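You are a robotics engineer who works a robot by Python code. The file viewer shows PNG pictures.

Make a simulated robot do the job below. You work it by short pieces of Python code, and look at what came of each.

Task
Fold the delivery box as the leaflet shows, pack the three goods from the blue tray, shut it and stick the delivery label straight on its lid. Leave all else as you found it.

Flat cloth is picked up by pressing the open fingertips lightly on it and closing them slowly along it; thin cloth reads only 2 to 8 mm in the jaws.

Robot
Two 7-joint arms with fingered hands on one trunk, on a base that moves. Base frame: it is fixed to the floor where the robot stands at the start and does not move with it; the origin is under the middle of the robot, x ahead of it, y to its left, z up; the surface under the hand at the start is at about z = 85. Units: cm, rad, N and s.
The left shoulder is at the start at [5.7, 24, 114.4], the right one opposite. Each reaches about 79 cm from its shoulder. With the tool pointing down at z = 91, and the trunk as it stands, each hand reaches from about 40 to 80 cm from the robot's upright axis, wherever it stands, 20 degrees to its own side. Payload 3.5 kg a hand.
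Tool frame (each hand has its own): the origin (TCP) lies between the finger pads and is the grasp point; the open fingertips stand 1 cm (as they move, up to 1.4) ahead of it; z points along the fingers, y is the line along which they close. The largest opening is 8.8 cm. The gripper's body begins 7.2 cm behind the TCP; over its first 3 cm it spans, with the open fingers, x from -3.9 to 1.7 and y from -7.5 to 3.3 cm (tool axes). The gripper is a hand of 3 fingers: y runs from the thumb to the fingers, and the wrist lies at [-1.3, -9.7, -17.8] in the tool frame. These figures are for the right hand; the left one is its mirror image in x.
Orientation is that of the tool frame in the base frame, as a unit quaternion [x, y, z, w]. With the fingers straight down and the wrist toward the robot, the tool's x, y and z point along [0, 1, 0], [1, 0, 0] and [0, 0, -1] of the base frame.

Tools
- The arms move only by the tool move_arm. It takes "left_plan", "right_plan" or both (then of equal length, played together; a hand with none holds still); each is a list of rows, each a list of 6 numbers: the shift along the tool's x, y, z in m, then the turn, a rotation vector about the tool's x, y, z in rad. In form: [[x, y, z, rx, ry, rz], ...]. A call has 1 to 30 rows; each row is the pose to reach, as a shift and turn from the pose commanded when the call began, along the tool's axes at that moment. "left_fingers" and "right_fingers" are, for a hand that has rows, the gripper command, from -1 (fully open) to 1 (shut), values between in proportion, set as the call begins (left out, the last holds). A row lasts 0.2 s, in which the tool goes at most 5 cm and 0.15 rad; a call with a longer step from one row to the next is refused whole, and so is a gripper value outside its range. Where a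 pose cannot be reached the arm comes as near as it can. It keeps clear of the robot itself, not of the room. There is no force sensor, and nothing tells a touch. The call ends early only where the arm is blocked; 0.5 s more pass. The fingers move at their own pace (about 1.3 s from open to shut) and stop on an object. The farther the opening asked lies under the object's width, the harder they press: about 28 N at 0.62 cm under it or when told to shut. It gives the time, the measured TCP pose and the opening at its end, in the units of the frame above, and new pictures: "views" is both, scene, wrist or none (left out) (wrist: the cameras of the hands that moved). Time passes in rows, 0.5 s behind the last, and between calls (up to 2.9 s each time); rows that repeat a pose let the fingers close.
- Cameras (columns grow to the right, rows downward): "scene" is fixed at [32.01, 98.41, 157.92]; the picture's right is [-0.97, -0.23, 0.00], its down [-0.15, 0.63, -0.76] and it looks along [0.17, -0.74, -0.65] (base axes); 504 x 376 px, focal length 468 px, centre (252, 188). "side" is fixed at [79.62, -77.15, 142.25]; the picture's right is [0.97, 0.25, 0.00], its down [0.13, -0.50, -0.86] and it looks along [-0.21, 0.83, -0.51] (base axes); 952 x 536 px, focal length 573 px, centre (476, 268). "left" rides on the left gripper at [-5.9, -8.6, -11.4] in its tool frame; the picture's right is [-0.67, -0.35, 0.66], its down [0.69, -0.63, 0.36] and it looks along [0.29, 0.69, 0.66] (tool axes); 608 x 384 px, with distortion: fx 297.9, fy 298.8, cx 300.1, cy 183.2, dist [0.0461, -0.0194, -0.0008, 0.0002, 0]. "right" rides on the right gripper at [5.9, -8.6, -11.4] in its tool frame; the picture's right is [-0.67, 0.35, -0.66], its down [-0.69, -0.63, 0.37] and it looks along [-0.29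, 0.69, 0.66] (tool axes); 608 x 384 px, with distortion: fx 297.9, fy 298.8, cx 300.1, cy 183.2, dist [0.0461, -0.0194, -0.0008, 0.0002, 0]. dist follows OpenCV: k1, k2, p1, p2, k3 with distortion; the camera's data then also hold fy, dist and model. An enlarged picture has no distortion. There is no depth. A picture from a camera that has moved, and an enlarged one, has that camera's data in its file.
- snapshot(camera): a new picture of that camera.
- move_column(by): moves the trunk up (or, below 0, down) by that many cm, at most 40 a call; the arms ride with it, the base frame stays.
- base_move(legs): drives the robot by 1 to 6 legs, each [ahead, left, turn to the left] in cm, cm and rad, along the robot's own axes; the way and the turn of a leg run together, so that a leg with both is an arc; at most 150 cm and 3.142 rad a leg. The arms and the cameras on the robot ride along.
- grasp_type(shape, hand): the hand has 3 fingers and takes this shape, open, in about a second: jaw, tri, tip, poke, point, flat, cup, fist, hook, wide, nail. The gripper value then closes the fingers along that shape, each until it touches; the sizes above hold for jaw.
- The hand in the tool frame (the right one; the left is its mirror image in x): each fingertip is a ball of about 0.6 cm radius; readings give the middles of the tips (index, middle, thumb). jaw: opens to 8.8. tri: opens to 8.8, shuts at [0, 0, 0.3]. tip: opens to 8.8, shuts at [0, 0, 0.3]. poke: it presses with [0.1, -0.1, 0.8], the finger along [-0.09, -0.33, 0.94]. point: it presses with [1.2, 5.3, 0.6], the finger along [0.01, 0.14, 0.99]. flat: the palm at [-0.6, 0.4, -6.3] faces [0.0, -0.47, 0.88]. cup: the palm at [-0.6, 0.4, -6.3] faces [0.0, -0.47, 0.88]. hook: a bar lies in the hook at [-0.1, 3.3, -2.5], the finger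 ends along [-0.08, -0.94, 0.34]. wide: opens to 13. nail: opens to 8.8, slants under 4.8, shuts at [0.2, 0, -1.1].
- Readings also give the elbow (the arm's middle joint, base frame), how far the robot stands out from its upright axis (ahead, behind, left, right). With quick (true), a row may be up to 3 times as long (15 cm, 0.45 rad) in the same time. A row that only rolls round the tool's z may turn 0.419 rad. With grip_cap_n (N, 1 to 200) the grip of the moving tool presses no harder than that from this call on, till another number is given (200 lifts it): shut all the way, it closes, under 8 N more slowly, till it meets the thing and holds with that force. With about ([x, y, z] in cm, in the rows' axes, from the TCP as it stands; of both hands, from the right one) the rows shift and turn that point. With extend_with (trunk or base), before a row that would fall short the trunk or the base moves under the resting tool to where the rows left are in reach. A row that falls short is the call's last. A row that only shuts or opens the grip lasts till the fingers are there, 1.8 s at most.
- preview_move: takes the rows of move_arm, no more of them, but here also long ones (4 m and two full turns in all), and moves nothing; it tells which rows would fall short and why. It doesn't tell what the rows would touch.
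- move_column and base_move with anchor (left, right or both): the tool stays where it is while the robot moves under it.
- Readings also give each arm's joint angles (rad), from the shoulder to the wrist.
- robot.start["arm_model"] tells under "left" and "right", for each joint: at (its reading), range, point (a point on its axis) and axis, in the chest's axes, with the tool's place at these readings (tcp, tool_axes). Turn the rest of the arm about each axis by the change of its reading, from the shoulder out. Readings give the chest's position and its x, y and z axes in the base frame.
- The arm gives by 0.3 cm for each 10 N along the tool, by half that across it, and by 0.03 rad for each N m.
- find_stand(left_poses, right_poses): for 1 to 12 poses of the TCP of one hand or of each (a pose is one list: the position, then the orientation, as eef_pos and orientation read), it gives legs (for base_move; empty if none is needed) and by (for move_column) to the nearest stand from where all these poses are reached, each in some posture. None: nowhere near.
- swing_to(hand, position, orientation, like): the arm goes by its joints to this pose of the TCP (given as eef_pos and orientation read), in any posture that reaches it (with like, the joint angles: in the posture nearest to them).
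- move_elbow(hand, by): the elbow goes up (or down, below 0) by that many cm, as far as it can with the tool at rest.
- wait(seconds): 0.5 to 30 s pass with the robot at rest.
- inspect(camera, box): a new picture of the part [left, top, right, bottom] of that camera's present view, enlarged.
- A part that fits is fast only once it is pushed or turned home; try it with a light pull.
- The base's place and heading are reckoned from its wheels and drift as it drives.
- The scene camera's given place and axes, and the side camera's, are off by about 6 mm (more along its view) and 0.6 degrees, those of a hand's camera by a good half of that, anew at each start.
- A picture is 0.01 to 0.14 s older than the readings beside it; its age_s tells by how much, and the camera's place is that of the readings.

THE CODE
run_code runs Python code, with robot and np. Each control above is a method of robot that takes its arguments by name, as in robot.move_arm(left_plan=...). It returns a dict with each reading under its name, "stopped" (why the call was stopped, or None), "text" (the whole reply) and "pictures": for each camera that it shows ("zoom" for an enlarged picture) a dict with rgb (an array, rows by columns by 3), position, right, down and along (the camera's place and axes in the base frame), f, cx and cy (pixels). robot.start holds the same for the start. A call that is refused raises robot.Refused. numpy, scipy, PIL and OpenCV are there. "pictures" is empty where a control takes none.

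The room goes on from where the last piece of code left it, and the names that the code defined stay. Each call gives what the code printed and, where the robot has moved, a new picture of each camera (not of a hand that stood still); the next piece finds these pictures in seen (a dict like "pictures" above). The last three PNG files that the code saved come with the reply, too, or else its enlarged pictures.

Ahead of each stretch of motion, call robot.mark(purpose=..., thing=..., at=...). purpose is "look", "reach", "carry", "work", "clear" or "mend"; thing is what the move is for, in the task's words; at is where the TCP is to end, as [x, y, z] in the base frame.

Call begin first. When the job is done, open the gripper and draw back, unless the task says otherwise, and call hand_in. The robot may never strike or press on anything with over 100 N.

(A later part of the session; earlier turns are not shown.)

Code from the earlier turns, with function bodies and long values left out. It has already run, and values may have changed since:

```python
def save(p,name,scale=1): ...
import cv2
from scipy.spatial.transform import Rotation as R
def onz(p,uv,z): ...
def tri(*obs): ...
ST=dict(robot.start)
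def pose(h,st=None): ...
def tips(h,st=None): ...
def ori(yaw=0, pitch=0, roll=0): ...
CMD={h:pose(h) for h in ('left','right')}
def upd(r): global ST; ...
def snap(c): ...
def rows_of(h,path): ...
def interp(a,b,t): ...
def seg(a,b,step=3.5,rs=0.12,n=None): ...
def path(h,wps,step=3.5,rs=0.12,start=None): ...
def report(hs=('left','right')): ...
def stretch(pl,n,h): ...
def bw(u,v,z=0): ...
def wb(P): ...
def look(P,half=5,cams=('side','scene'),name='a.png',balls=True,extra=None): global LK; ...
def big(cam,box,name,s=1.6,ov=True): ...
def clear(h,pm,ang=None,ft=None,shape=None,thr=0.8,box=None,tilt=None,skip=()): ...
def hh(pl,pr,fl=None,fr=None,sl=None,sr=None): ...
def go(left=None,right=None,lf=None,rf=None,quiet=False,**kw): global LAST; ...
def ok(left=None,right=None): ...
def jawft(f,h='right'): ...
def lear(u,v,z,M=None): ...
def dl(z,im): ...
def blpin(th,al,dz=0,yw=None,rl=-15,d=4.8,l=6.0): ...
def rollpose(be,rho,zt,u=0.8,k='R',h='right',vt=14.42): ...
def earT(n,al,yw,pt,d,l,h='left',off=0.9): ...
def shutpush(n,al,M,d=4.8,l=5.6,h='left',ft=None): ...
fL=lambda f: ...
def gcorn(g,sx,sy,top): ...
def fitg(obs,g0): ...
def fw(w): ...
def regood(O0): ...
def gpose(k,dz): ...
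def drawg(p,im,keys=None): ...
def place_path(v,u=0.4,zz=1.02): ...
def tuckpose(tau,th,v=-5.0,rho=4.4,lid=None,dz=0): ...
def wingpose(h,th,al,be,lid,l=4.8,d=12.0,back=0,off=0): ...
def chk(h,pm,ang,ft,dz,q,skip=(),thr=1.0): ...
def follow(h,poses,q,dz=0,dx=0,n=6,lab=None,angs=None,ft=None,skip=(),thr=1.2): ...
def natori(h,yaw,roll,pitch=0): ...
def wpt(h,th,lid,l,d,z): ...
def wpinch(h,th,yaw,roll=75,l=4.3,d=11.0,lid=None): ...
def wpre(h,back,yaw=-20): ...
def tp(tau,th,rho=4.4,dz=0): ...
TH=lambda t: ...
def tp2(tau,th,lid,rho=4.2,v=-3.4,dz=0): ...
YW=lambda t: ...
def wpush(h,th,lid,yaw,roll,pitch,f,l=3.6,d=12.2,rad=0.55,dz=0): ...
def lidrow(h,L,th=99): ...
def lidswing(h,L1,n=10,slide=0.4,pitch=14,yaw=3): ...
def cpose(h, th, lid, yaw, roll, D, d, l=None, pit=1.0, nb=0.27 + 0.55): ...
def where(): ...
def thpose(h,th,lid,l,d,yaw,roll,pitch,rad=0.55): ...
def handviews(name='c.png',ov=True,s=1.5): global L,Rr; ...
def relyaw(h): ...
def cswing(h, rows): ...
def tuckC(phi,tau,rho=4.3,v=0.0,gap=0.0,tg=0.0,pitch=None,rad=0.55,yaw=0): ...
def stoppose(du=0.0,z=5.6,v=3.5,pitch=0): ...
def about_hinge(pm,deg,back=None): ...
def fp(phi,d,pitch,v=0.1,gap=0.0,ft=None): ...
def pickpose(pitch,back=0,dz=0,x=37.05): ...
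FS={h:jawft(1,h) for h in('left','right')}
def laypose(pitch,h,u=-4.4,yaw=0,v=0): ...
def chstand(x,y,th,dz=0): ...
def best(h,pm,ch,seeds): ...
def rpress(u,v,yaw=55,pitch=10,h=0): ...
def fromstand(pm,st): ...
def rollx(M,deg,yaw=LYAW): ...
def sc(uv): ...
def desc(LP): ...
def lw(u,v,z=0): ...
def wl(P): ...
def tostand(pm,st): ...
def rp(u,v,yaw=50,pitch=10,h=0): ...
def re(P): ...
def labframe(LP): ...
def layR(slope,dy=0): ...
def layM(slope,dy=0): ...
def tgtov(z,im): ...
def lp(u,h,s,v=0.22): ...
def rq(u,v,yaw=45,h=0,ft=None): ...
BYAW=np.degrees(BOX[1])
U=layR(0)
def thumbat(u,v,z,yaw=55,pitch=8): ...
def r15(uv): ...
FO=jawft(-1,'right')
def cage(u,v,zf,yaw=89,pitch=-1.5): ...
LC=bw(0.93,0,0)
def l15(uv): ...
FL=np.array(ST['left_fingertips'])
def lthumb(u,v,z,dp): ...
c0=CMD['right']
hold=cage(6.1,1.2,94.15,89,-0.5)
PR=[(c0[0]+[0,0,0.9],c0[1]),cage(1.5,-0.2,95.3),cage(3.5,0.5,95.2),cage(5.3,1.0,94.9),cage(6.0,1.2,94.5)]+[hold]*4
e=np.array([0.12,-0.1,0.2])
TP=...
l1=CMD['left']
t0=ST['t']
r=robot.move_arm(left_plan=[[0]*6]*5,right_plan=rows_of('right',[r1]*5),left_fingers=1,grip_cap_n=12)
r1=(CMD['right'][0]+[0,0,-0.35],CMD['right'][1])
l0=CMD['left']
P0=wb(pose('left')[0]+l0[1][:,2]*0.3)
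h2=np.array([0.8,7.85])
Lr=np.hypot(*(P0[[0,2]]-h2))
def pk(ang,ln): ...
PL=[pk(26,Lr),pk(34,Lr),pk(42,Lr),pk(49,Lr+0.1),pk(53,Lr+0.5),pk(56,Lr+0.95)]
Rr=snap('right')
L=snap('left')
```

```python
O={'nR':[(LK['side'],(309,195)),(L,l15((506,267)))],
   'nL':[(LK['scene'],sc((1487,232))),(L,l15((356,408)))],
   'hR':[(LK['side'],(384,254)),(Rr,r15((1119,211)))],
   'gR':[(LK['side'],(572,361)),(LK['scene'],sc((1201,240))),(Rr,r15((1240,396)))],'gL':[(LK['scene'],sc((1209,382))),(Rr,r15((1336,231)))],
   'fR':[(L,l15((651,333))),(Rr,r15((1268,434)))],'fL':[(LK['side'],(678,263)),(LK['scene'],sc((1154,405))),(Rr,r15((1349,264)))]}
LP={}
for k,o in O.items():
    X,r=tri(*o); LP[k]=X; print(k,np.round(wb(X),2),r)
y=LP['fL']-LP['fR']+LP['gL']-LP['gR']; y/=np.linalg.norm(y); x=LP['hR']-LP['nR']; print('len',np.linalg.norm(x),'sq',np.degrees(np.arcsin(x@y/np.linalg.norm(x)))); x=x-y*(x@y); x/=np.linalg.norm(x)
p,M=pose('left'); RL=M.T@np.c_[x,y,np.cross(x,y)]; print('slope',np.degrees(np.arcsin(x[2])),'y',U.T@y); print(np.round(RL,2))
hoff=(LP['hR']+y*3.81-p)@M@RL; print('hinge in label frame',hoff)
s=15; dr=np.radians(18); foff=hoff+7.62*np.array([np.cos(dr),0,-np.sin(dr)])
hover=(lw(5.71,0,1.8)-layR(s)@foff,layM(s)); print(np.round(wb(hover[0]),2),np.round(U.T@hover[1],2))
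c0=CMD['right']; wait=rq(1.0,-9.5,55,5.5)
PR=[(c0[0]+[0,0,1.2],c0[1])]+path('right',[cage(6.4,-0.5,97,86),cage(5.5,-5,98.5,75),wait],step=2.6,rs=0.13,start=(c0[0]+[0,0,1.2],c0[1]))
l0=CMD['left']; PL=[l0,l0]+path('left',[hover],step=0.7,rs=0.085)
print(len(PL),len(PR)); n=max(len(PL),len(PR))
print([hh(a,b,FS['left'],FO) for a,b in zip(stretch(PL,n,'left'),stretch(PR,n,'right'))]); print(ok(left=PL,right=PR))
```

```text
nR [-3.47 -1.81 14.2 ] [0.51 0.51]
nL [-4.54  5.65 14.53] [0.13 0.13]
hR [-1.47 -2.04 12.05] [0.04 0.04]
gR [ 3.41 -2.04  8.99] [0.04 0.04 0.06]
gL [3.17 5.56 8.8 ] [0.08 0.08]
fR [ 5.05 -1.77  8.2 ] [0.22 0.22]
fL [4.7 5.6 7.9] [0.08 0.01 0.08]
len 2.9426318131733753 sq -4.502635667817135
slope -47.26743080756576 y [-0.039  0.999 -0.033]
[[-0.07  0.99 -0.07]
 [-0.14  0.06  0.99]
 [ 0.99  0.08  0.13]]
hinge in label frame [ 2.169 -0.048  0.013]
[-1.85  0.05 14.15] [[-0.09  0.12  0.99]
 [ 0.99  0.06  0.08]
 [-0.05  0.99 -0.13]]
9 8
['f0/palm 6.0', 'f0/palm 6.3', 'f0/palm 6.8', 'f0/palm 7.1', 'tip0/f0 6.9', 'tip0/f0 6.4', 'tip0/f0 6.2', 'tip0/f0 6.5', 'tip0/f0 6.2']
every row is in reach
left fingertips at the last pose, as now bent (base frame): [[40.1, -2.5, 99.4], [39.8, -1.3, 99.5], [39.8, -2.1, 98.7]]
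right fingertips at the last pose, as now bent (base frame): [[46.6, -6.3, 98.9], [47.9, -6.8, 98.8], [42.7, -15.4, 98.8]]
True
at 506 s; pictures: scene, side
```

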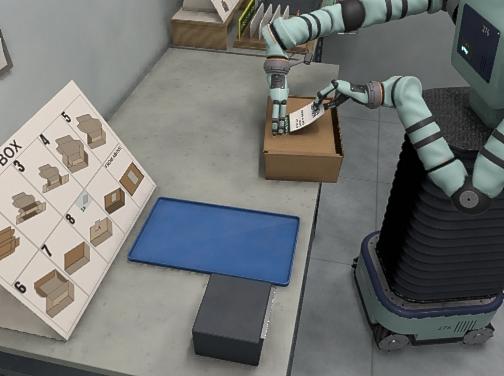

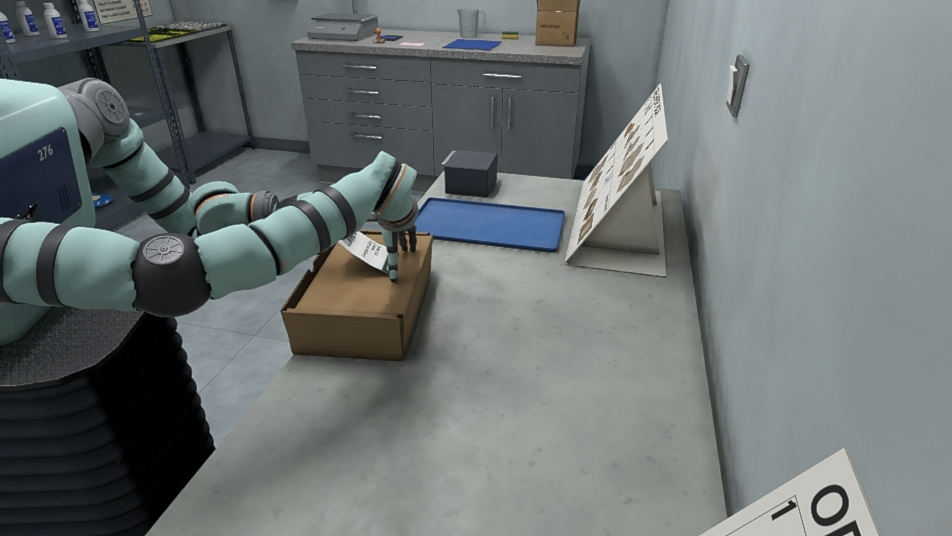

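```python
RL=RL@R.from_euler('y',-7,degrees=True).as_matrix()   # first strip lies along the tool's z (from the better corner)
s=20; foff=np.array([2.17,-0.05,0])+7.62*np.array([np.cos(np.radians(17)),0,-np.sin(np.radians(17))])
hover=(lw(5.71,0,1.8)-layR(s)@foff+np.array([0.15,-0.05,0.15]),layM(s)); print(np.round(wb(hover[0]),2),np.round(U.T@hover[1],2))
m1=interp(l0,hover,0.25); m1=(m1[0]+[0,0,0.5],m1[1])
PL=[l0,l0,m1]+seg(m1,hover,n=5)
print(len(PL),len(PR),[hh(a,b,FS['left'],FO) for a,b in zip(PL,PR)])
assert ok(left=PL,right=PR)
robot.mark(purpose='mend',thing='delivery label (bring it over the centre)',at=[float(x) for x in hover[0]])
go(left=PL,right=PR,rf=-0.2); print(ST['left_fingertips'])
look(bw(0,0,10),half=11,name='a.png',balls=False,extra=tgtov)
Rr=snap('right'); L=snap('left')
save(np.hstack([cv2.resize(P['rgb'].copy(),None,fx=1.5,fy=1.5,interpolation=cv2.INTER_CUBIC) for P in (L,Rr)]),'b.png')
```

```text
[-1.34 -0.02 14.93] [[-0.1   0.33  0.94]
 [ 0.99  0.06  0.08]
 [-0.03  0.94 -0.33]]
8 8 ['f0/palm 6.0', 'f0/palm 6.3', 'f0/palm 6.5', 'f0/palm 6.5', 'tip0/f0 6.5', 'tip0/f0 5.8', 'tip0/f0 5.5', 'tip0/f0 5.7']
every row is in reach
left fingertips at the last pose, as now bent (base frame): [[40.6, -2.5, 100.1], [40.3, -1.2, 100.2], [40.2, -2.1, 99.4]]
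right fingertips at the last pose, as now bent (base frame): [[46.6, -6.3, 98.9], [47.9, -6.8, 98.8], [42.7, -15.4, 98.8]]
NOTE ["left joints allow a turn about the tool's z of: [2.269, -0.698]", "right joints allow a turn about the tool's z of: [2.269, -1.745]"]
left at [ 40.16  -2.22 100.02] err [-0.17  0.   -0.11] rot [0.001 0.007 0.005] w 0.0 q [0.412, 0.297, -0.712, 2.07, 1.693, 1.056, -2.176] elb [-0.75, 9.92, 86.66]
   tips [[40.54, -2.35, 100.27], [40.31, -1.24, 100.12], [40.16, -2.17, 99.48]]
right at [ 44.98 -10.93  99.09] err [-0.08  0.14 -0.04] rot [0.004 0.002 0.003] w 5.3 q [1.388, 0.829, -1.005, 1.759, 1.593, -1.304, 0.77] elb [36.04, -49.02, 112.61]
   tips [[45.89, -7.84, 98.82], [47.26, -8.36, 98.79], [43.62, -13.92, 98.77]]
[[-0.23, 0.34, 0.23], [0.91, 0.25, 0.33], [0.06, -0.5, 0.19]]
at 508 s; pictures: scene, right, left, side, a.png, b.png
```

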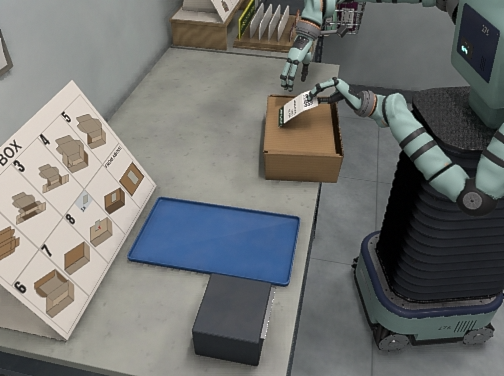

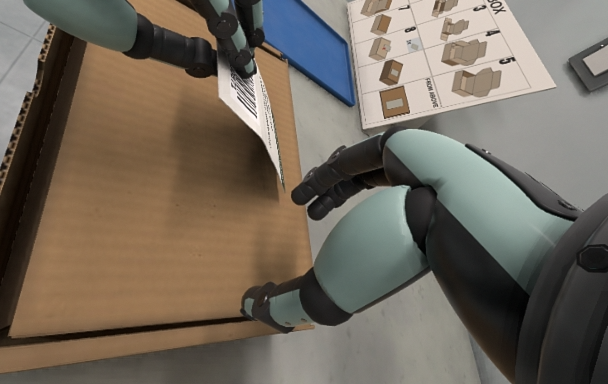

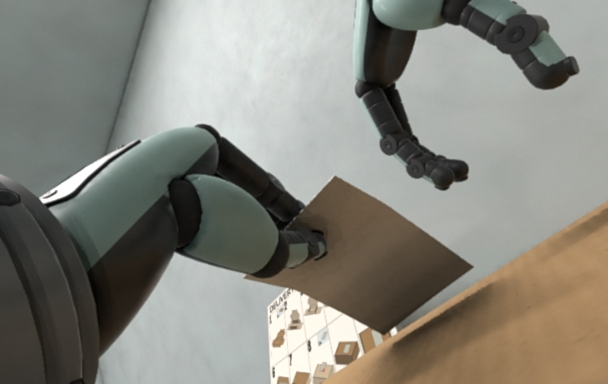

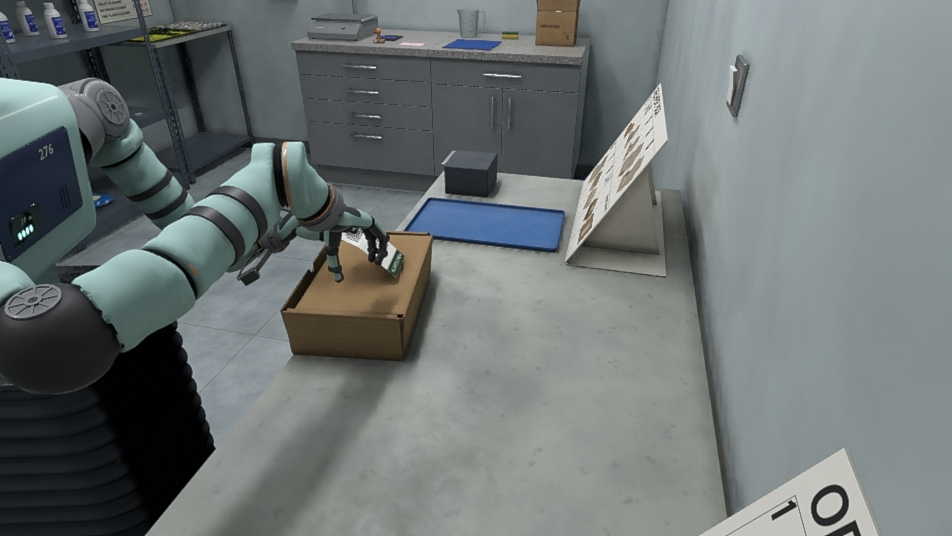

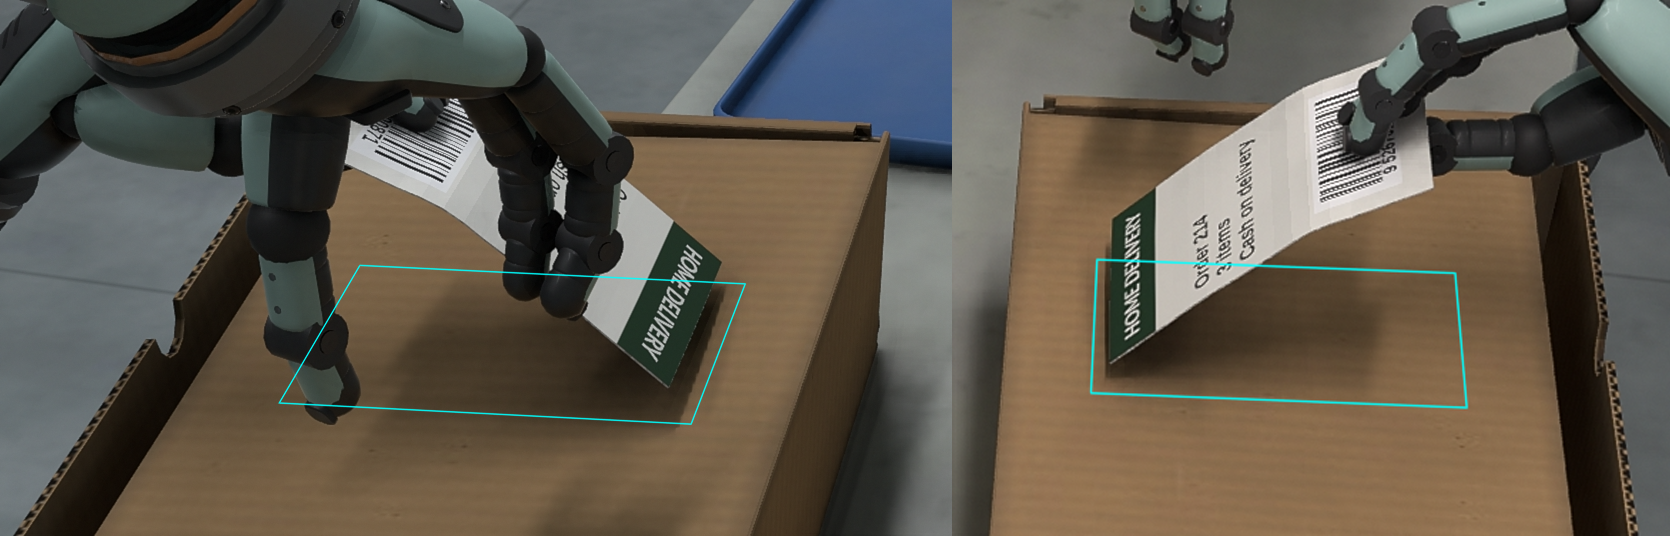

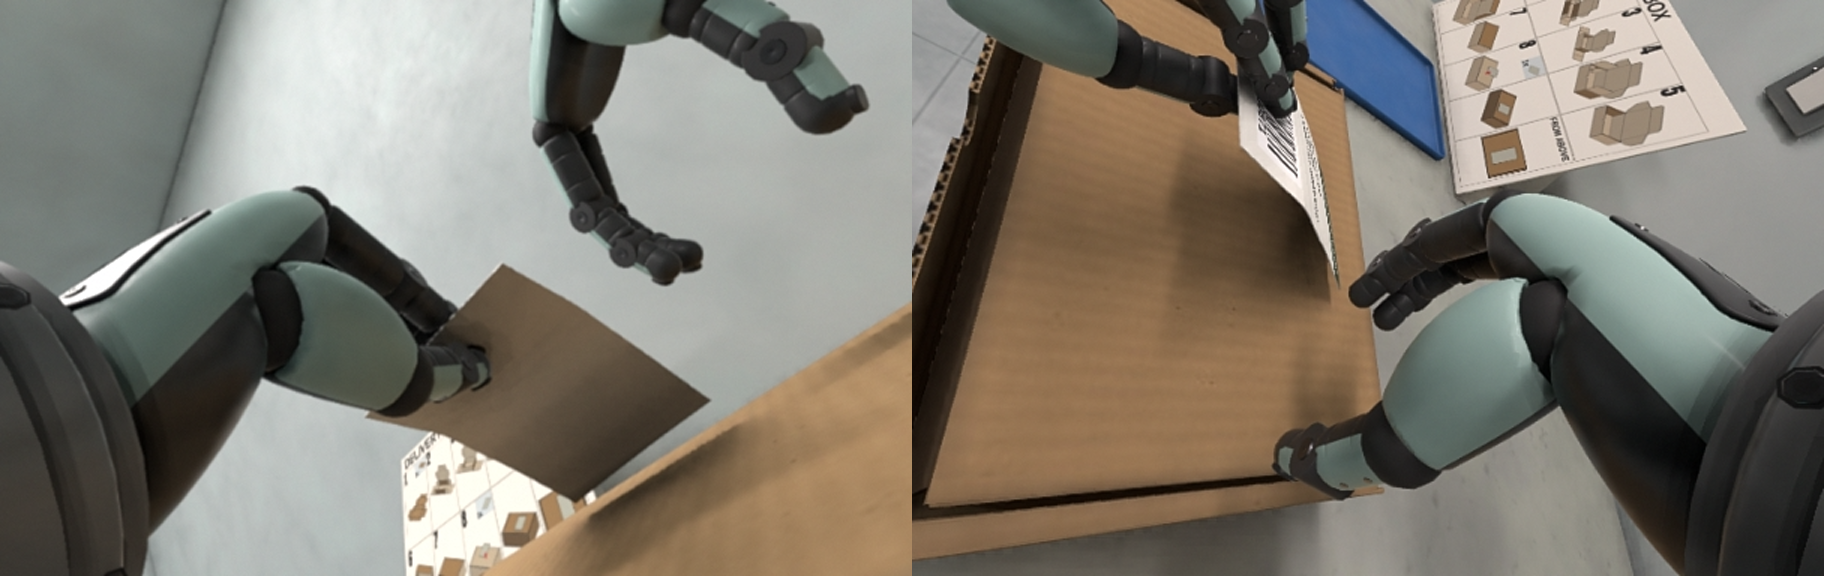

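```python
O={'nR':[(Rr,r15((1241,146))),(L,l15((502,264)))],
   'nL':[(LK['scene'],sc((1433,187))),(L,l15((365,415)))],
   'hR':[(LK['side'],(443,209)),(LK['scene'],sc((1302,88)))],
   'gR':[(LK['side'],(617,345)),(LK['scene'],sc((1156,187)))],'gL':[(LK['scene'],sc((1155,333))),(LK['side'],(673,222))],
   'fR':[(LK['side'],(668,388)),(LK['scene'],sc((1113,219)))],'fL':[(LK['side'],(721,263)),(LK['scene'],sc((1109,364)))]}
LP={}
for k,o in O.items():
    X,r=tri(*o); LP[k]=X; print(k,np.round(wl(X),2),r)
print('hL',np.round(wl(onz(LK['scene'],sc((1312,231)),LP['hR'][2]-0.15)),2),'TCP',np.round(wl(pose('left')[0]),2),np.round(wl(CMD['left'][0]),2))
LKH=dict(LK)
q2=big('scene',[255,80,355,190],'b.png',s=2.4,ov=False); q1=big('side',[270,215,450,365],'a.png',s=1.5,ov=False)
```

```text
nR [-3.69 -3.58  7.78] [0.14 0.14]
nL [-4.    3.66  7.47] [0.05 0.05]
hR [-0.4  -3.93  6.36] [0.02 0.02]
gR [ 3.95 -4.1   2.55] [0.01 0.01]
gL [3.83 3.55 2.07] [0.02 0.02]
fR [ 5.25 -4.14  1.31] [0. 0.]
fL [5.16 3.47 0.84] [0.03 0.03]
hL [-0.56  4.18  6.21] TCP [-2.44  0.01  7.17] [-2.27 -0.02  7.28]
at 508 s; pictures: b.png, a.png
```

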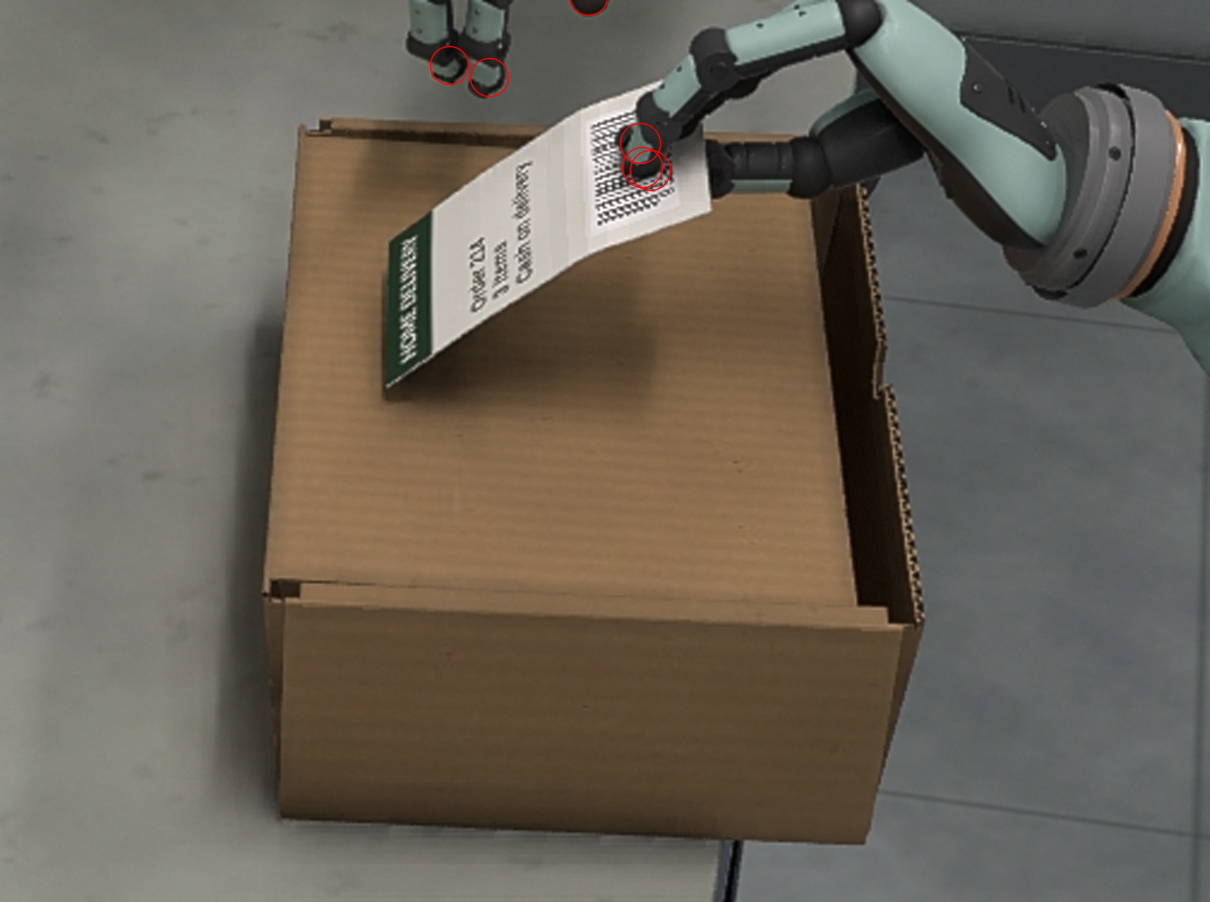

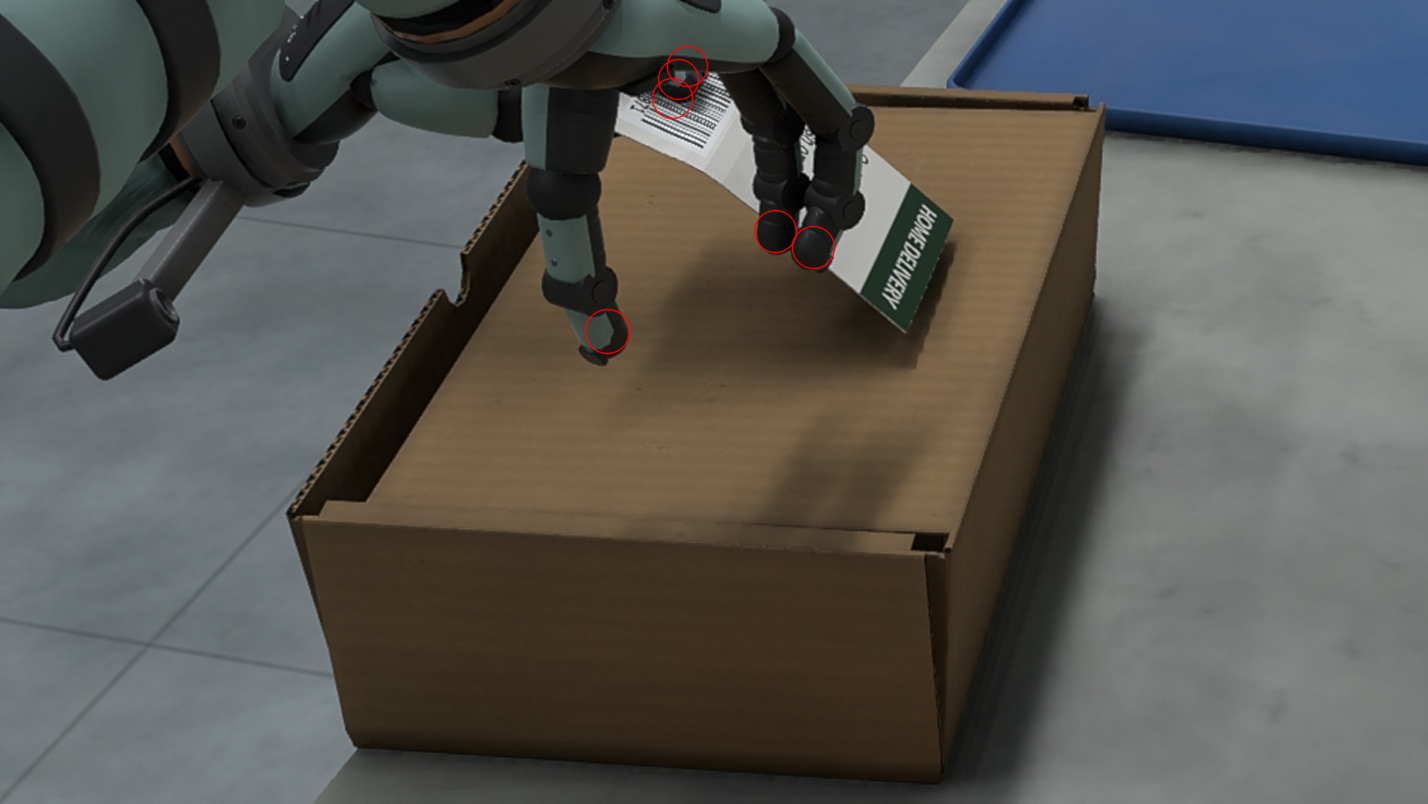

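```python
for k,(a,b) in {'BR':((948,535),(299,139)),'BL':((1095,112),(263,581))}.items():
    X,r=tri((q1,a),(q2,b)); print(k,np.round(wl(X),2),r)
for z in (92.3,92.5,92.7): print(z,[np.round(wl(onz(q,uv,z))[:2],2).tolist() for q,uv in ((q1,(366,501)),(q1,(537,230)),(q2,(858,605)),(q2,(811,200)))])
yv=LP['fL']-LP['fR']+LP['gL']-LP['gR']; yv/=np.linalg.norm(yv)
cr=np.cross(yv,U[:,1]); Rc=R.from_rotvec(cr).as_matrix(); print('corr deg',np.round(np.degrees(U.T@cr),2))
p=pose('left')[0]; fm=Rc@((LP['fL']+LP['fR'])/2-p); hm=Rc@(LP['hR']+yv*3.81-p); print('far, hinge from TCP after trim',np.round(U.T@fm,2),np.round(U.T@hm,2))
```

```text
BR [  8.28 -12.53   0.1 ] [0.12 0.12]
BL [ 8.34 12.59  0.14] [0.12 0.12]
92.3 [[-8.83, -11.55], [-8.85, 3.96], [-8.64, 11.66], [-8.68, -10.82]]
92.5 [[-8.69, -11.83], [-8.72, 3.63], [-8.6, 11.93], [-8.64, -10.48]]
92.7 [[-8.56, -12.1], [-8.58, 3.29], [-8.56, 12.2], [-8.59, -10.14]]
corr deg [ 3.56 -0.   -0.78]
far, hinge from TCP after trim [ 7.64 -0.06 -6.11] [ 1.98 -0.09 -1.06]
at 508 s; pictures: none, as the robot has not moved
```

```python
LC=LC+U@np.array([-0.13,0,0]); 
Mt=Rc@CMD['left'][1]
def lq(u,h,ds,v=0.07,M=None):
    M=Mt if M is None else M
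    return (lw(u+0.13+0.15,v-0.03,h+0.12),R.from_rotvec(U[:,1]*np.radians(ds)).as_matrix()@M)
PL=[lq(-2.15,6.9,0),lq(-2.1,6.3,0),lq(-2.5,5.75,0),lq(-2.85,5.2,0),lq(-3.35,4.3,1),lq(-3.6,3.6,2)]
assert ok(left=PL)
robot.mark(purpose='carry',thing='delivery label (lay it on the lid)',at=[float(x) for x in PL[-1][0]])
go(left=PL); print(ST['left_fingertips'],np.round(wl(pose('left')[0]),2))
look(bw(0,0,9),half=10,name='a.png',balls=False,extra=tgtov)
Rr=snap('right'); L=snap('left')
save(np.hstack([cv2.resize(P['rgb'].copy(),None,fx=1.5,fy=1.5,interpolation=cv2.INTER_CUBIC) for P in (L,Rr)]),'b.png')
```

```text
every row is in reach
left fingertips at the last pose, as now bent (base frame): [[39.4, -2.5, 96.6], [39.1, -1.4, 96.6], [39.0, -2.2, 95.9]]
NOTE ["left joints allow a turn about the tool's z of: [2.269, -0.873]"]
left at [38.99 -2.42 96.42] err [-0.17 -0.07 -0.15] rot [ 0.001  0.002 -0.001] w 0.0 q [0.356, 0.339, -0.756, 2.046, 1.637, 1.023, -2.117] elb [-3.27, 10.51, 86.45]
   tips [[39.37, -2.57, 96.65], [39.16, -1.45, 96.57], [38.97, -2.34, 95.89]]
[[-0.23, 0.34, 0.23], [0.91, 0.25, 0.33], [0.06, -0.5, 0.19]] [-3.5  -0.01  3.57]
at 510 s; pictures: scene, left, side, a.png, b.png
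```

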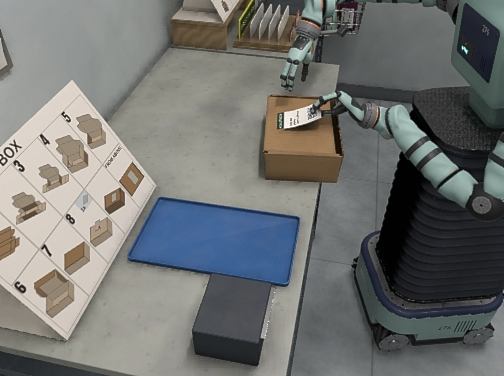

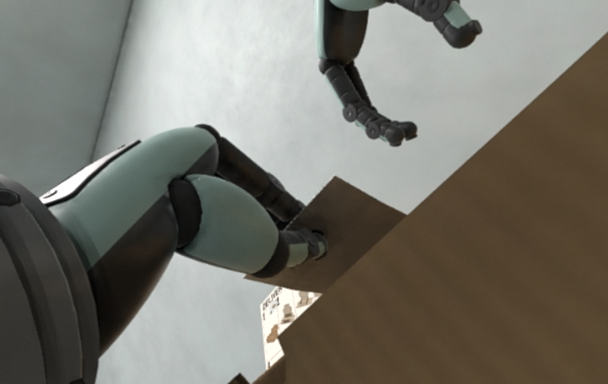

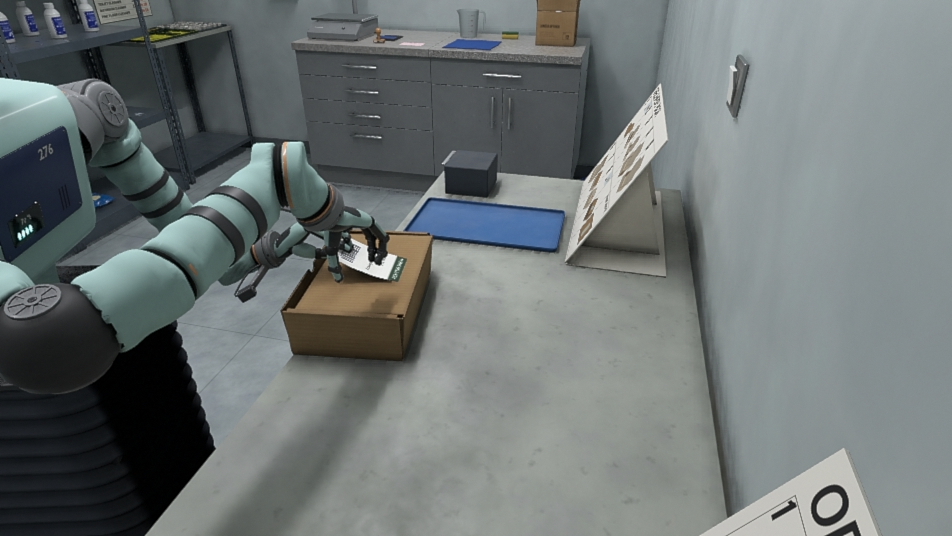

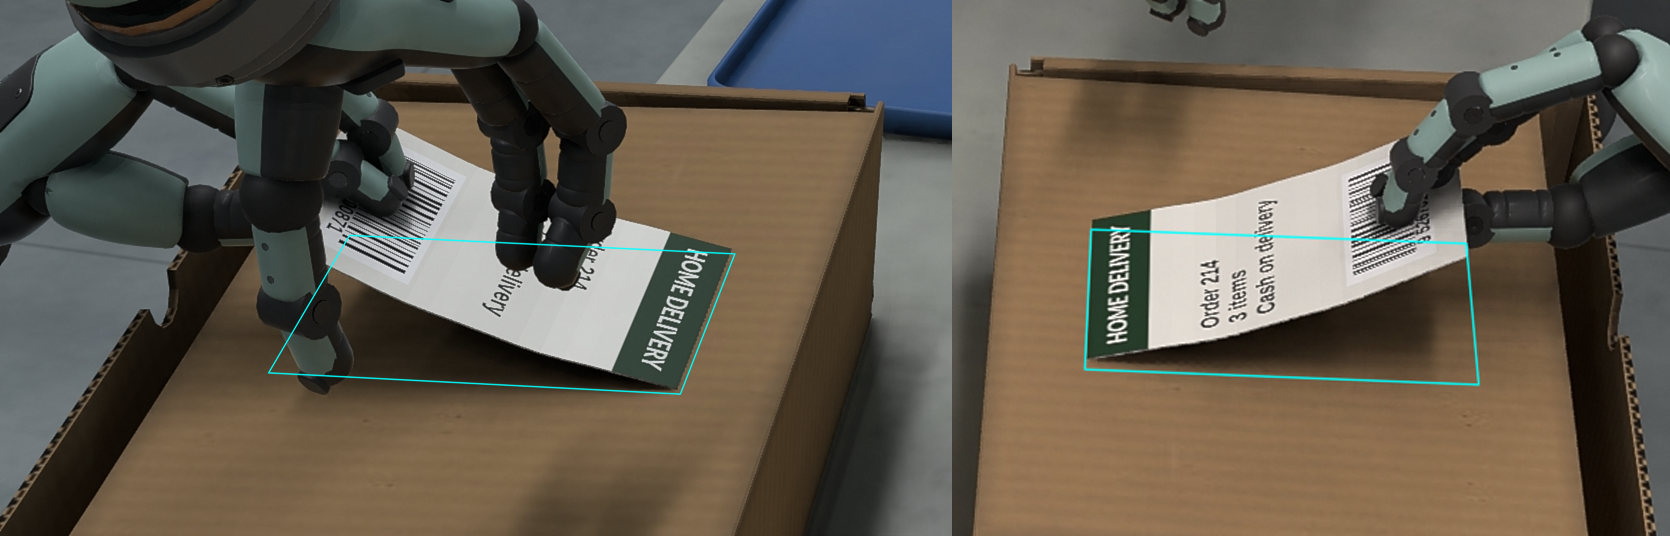

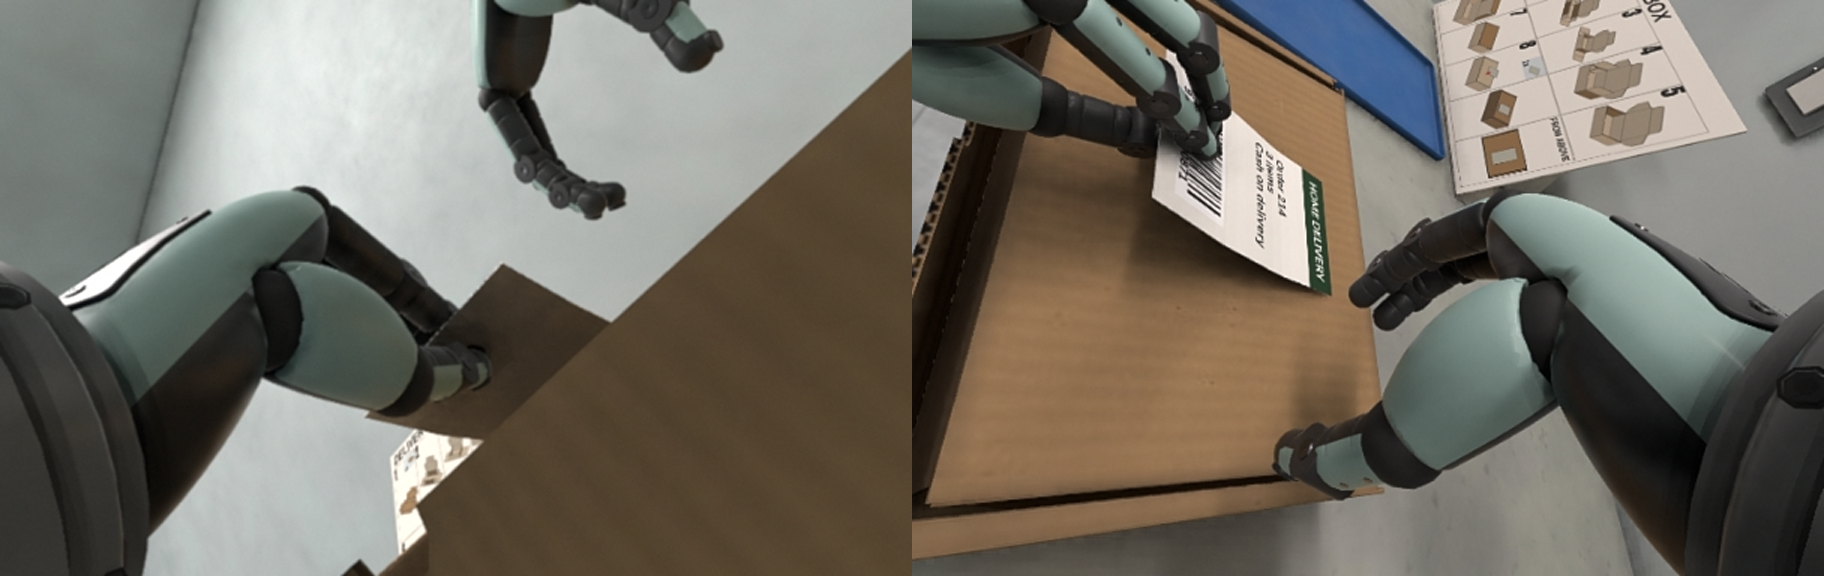

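```python
O={'gR':[(LK['side'],(611,372)),(LK['scene'],sc((1151,210)))],'gL':[(LK['scene'],sc((1148,349))),(LK['side'],(670,232))],
   'fR':[(LK['side'],(678,390)),(LK['scene'],sc((1093,221)))],'fL':[(LK['side'],(731,249)),(LK['scene'],sc((1087,358)))]}
for k,o in O.items():
    X,r=tri(*o); print(k,np.round(wl(X),2),r)
FP=jawft(0.1,'right'); FP[:,2]=[0.35,0.36,0.26]
def dab(u,z,v=0,yaw=88):
    M=ori(BYAW+yaw,0); p=lw(u,v,0); p[2]=z-(M@FP[:2].mean(0))[2]; return (p,M)
PL=[lq(-3.74,3.05,3.5,0.17),lq(-3.83,2.55,5,0.19),lq(-3.88,2.15,6.5,0.19),lq(-3.9,1.9,7,0.19)]
PR=path('right',[(lw(3.2,-4,5.3),ori(BYAW+76,0)),dab(3.8,96,0)],step=2.4,rs=0.13)+[dab(3.8,95.0),dab(3.8,94.3),dab(3.8,93.8),dab(3.8,93.45)]
PL=PL+[PL[-1]]*(len(PR)-len(PL))
print([hh(a,b,FS['left'],FP) for a,b in zip(PL,PR)]); print(np.round([wl(PR[-1][0]+PR[-1][1]@t) for t in FP],2))
print(clear('left',PL[-1],ft=jawft(0.7,'left'),thr=1.2))
print(ok(left=PL,right=PR))
```

```text
gR [ 3.9  -3.95  0.66] [0. 0.]
gL [3.9  3.68 0.68] [0. 0.]
fR [ 5.68 -3.94  0.2 ] [0.03 0.03]
fL [5.66 3.62 0.25] [0.01 0.01]
['f0/f0 6.4', 'tip0/tip0 5.8', 'tip0/tip0 5.7', 'tip0/tip0 5.5', 'tip1/tip0 5.6', 'tip1/tip0 5.5', 'tip1/f0 5.5', 'tip1/f0 5.5', 'tip1/f0 5.6']
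[[ 3.41  2.57  0.61]
 [ 4.75  2.53  0.6 ]
 [ 3.71 -2.61  0.7 ]]
th-front 0.6, th-lid 0.2, tip2-lid 0.1
every row is in reach
left fingertips at the last pose, as now bent (base frame): [[39.1, -2.4, 94.9], [38.8, -1.3, 94.9], [38.6, -2.2, 94.2]]
right fingertips at the last pose, as now bent (base frame): [[45.2, 2.0, 93.4], [46.6, 2.2, 93.4], [46.5, -4.4, 93.4]]
True
at 510 s; pictures: scene, side
```

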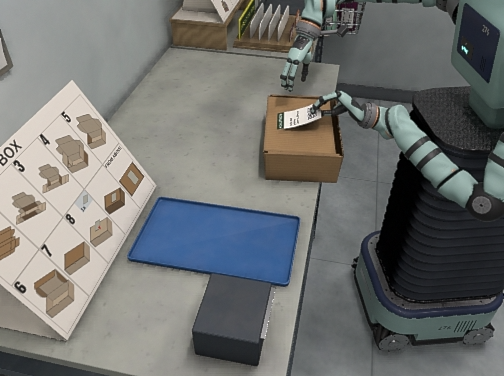

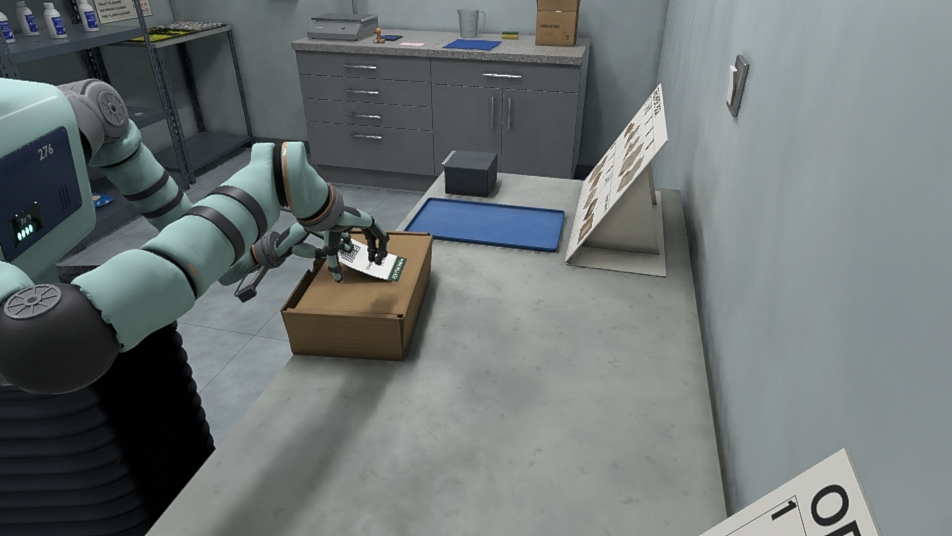

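```python
PL=[lq(-3.72,3.1,3.5,0.17),lq(-3.8,2.65,5,0.19),lq(-3.85,2.3,6.5,0.19),lq(-3.86,2.1,7,0.19)]
PL=PL+[PL[-1]]*(len(PR)-len(PL))
robot.mark(purpose='work',thing='delivery label (press it on)',at=[float(x) for x in PR[-1][0]])
go(left=PL,right=PR,rf=0.1); print(ST['left_fingertips'],np.round(wl(pose('left')[0]),2),np.round([wl(t) for t in tips('right')],2).tolist())
look(bw(0,0,9),half=10,name='a.png',balls=False,extra=tgtov)
Rr=snap('right'); L=snap('left')
save(np.hstack([cv2.resize(P['rgb'].copy(),None,fx=1.5,fy=1.5,interpolation=cv2.INTER_CUBIC) for P in (L,Rr)]),'b.png')
```

```text
NOTE ["left joints allow a turn about the tool's z of: [2.269, -0.873]", "right joints allow a turn about the tool's z of: [2.443, -0.524]"]
left at [38.68 -2.39 95.01] err [-0.2  -0.12 -0.06] rot [0.003 0.004 0.002] w 0.0 q [0.346, 0.342, -0.754, 2.066, 1.749, 1.052, -2.222] elb [-3.32, 10.69, 86.46]
   tips [[39.05, -2.55, 95.03], [38.86, -1.41, 95.13], [38.61, -2.32, 94.48]]
right at [46.   -1.02 94.1 ] err [-0.19  0.24  0.29] rot [ 0.002  0.    -0.002] w 3.96 q [1.426, 0.391, -0.941, 1.073, 1.916, -1.347, -0.182] elb [35.1, -36.2, 109.14]
   tips [[45.13, 1.44, 93.81], [46.52, 1.65, 93.72], [46.35, -3.6, 93.97]]
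[[-0.24, 0.17, 0.28], [0.91, 0.25, 0.33], [0.06, -0.5, 0.19]] [-3.8   0.07  2.16] [[3.18, 2.84, 0.96], [4.58, 2.83, 0.87], [3.58, -2.33, 1.12]]
at 512 s; pictures: scene, right, left, side, a.png, b.png
```

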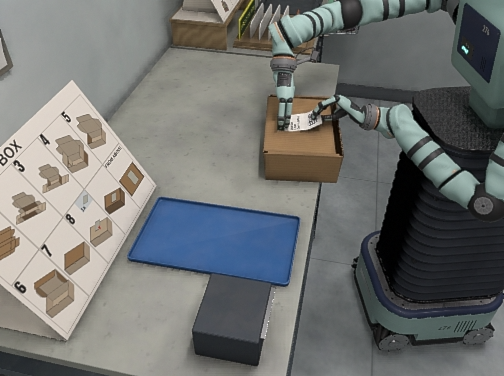

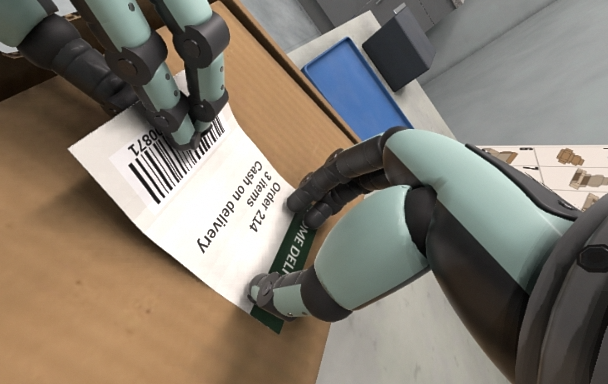

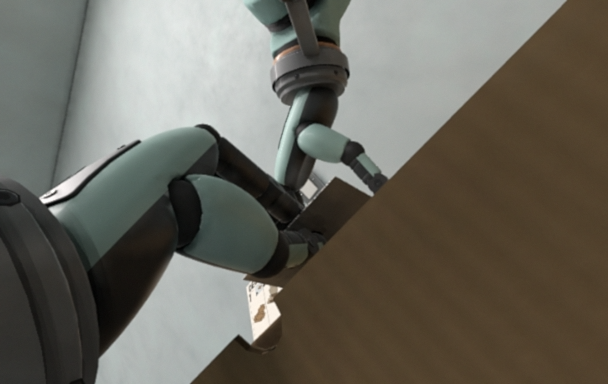

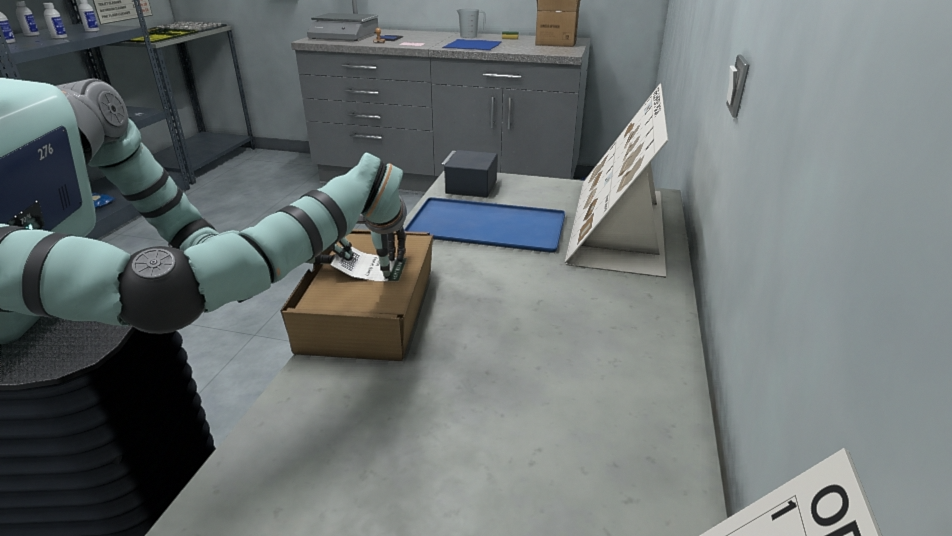

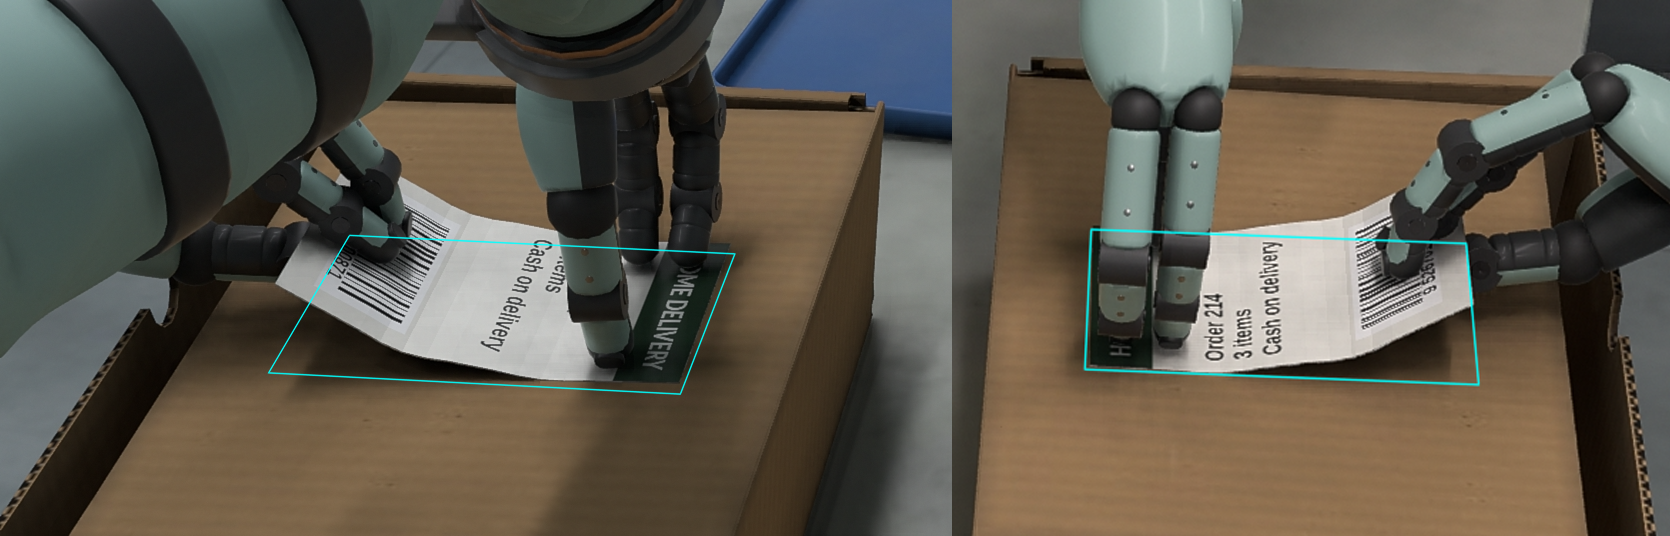

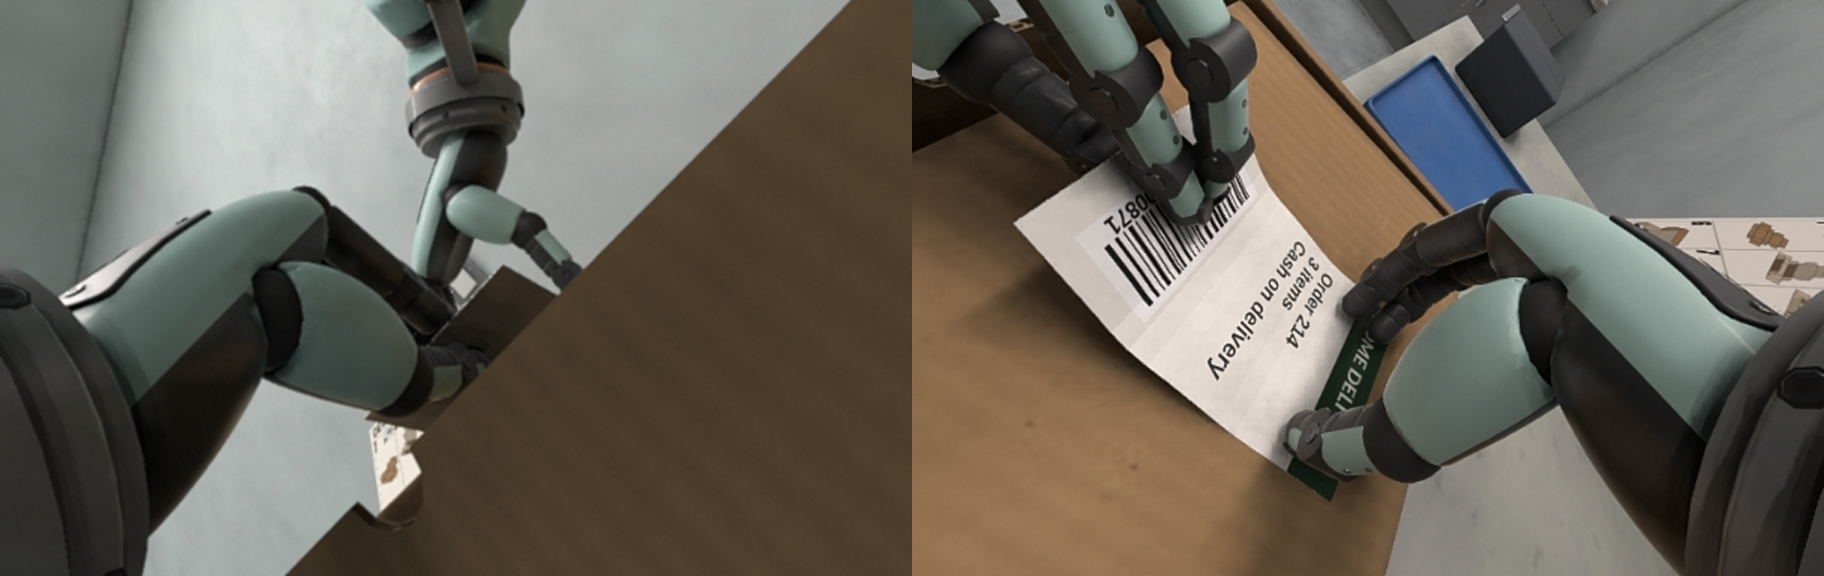

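```python
robot.mark(purpose='clear',thing='delivery label (let go)',at=[float(x) for x in CMD['left'][0]])
t0=ST['t']
r=robot.move_arm(left_plan=[[0]*6],left_fingers=0.7,grip_cap_n=200); upd(r); report(['left']); print(ST['t']-t0,ST['left_fingertips'])
look(bw(0,0,9),half=10,name='a.png',balls=False,extra=tgtov)
Rr=snap('right'); L=snap('left')
save(np.hstack([cv2.resize(P['rgb'].copy(),None,fx=1.5,fy=1.5,interpolation=cv2.INTER_CUBIC) for P in (L,Rr)]),'b.png')
```

```text
left at [38.73 -2.35 95.04] err [-0.15 -0.08 -0.03] rot [0.003 0.004 0.002] w 1.66 q [0.349, 0.342, -0.754, 2.065, 1.751, 1.052, -2.224] elb [-3.15, 11.08, 86.71]
   tips [[39.81, -2.65, 95.95], [39.34, -1.35, 96.01], [38.3, -2.49, 93.61]]
1.5 [[-0.51, 1.27, 0.47], [0.87, 1.2, 0.33], [-0.1, -1.48, 0.22]]
at 513 s; pictures: scene, left, side, a.png, b.png
```

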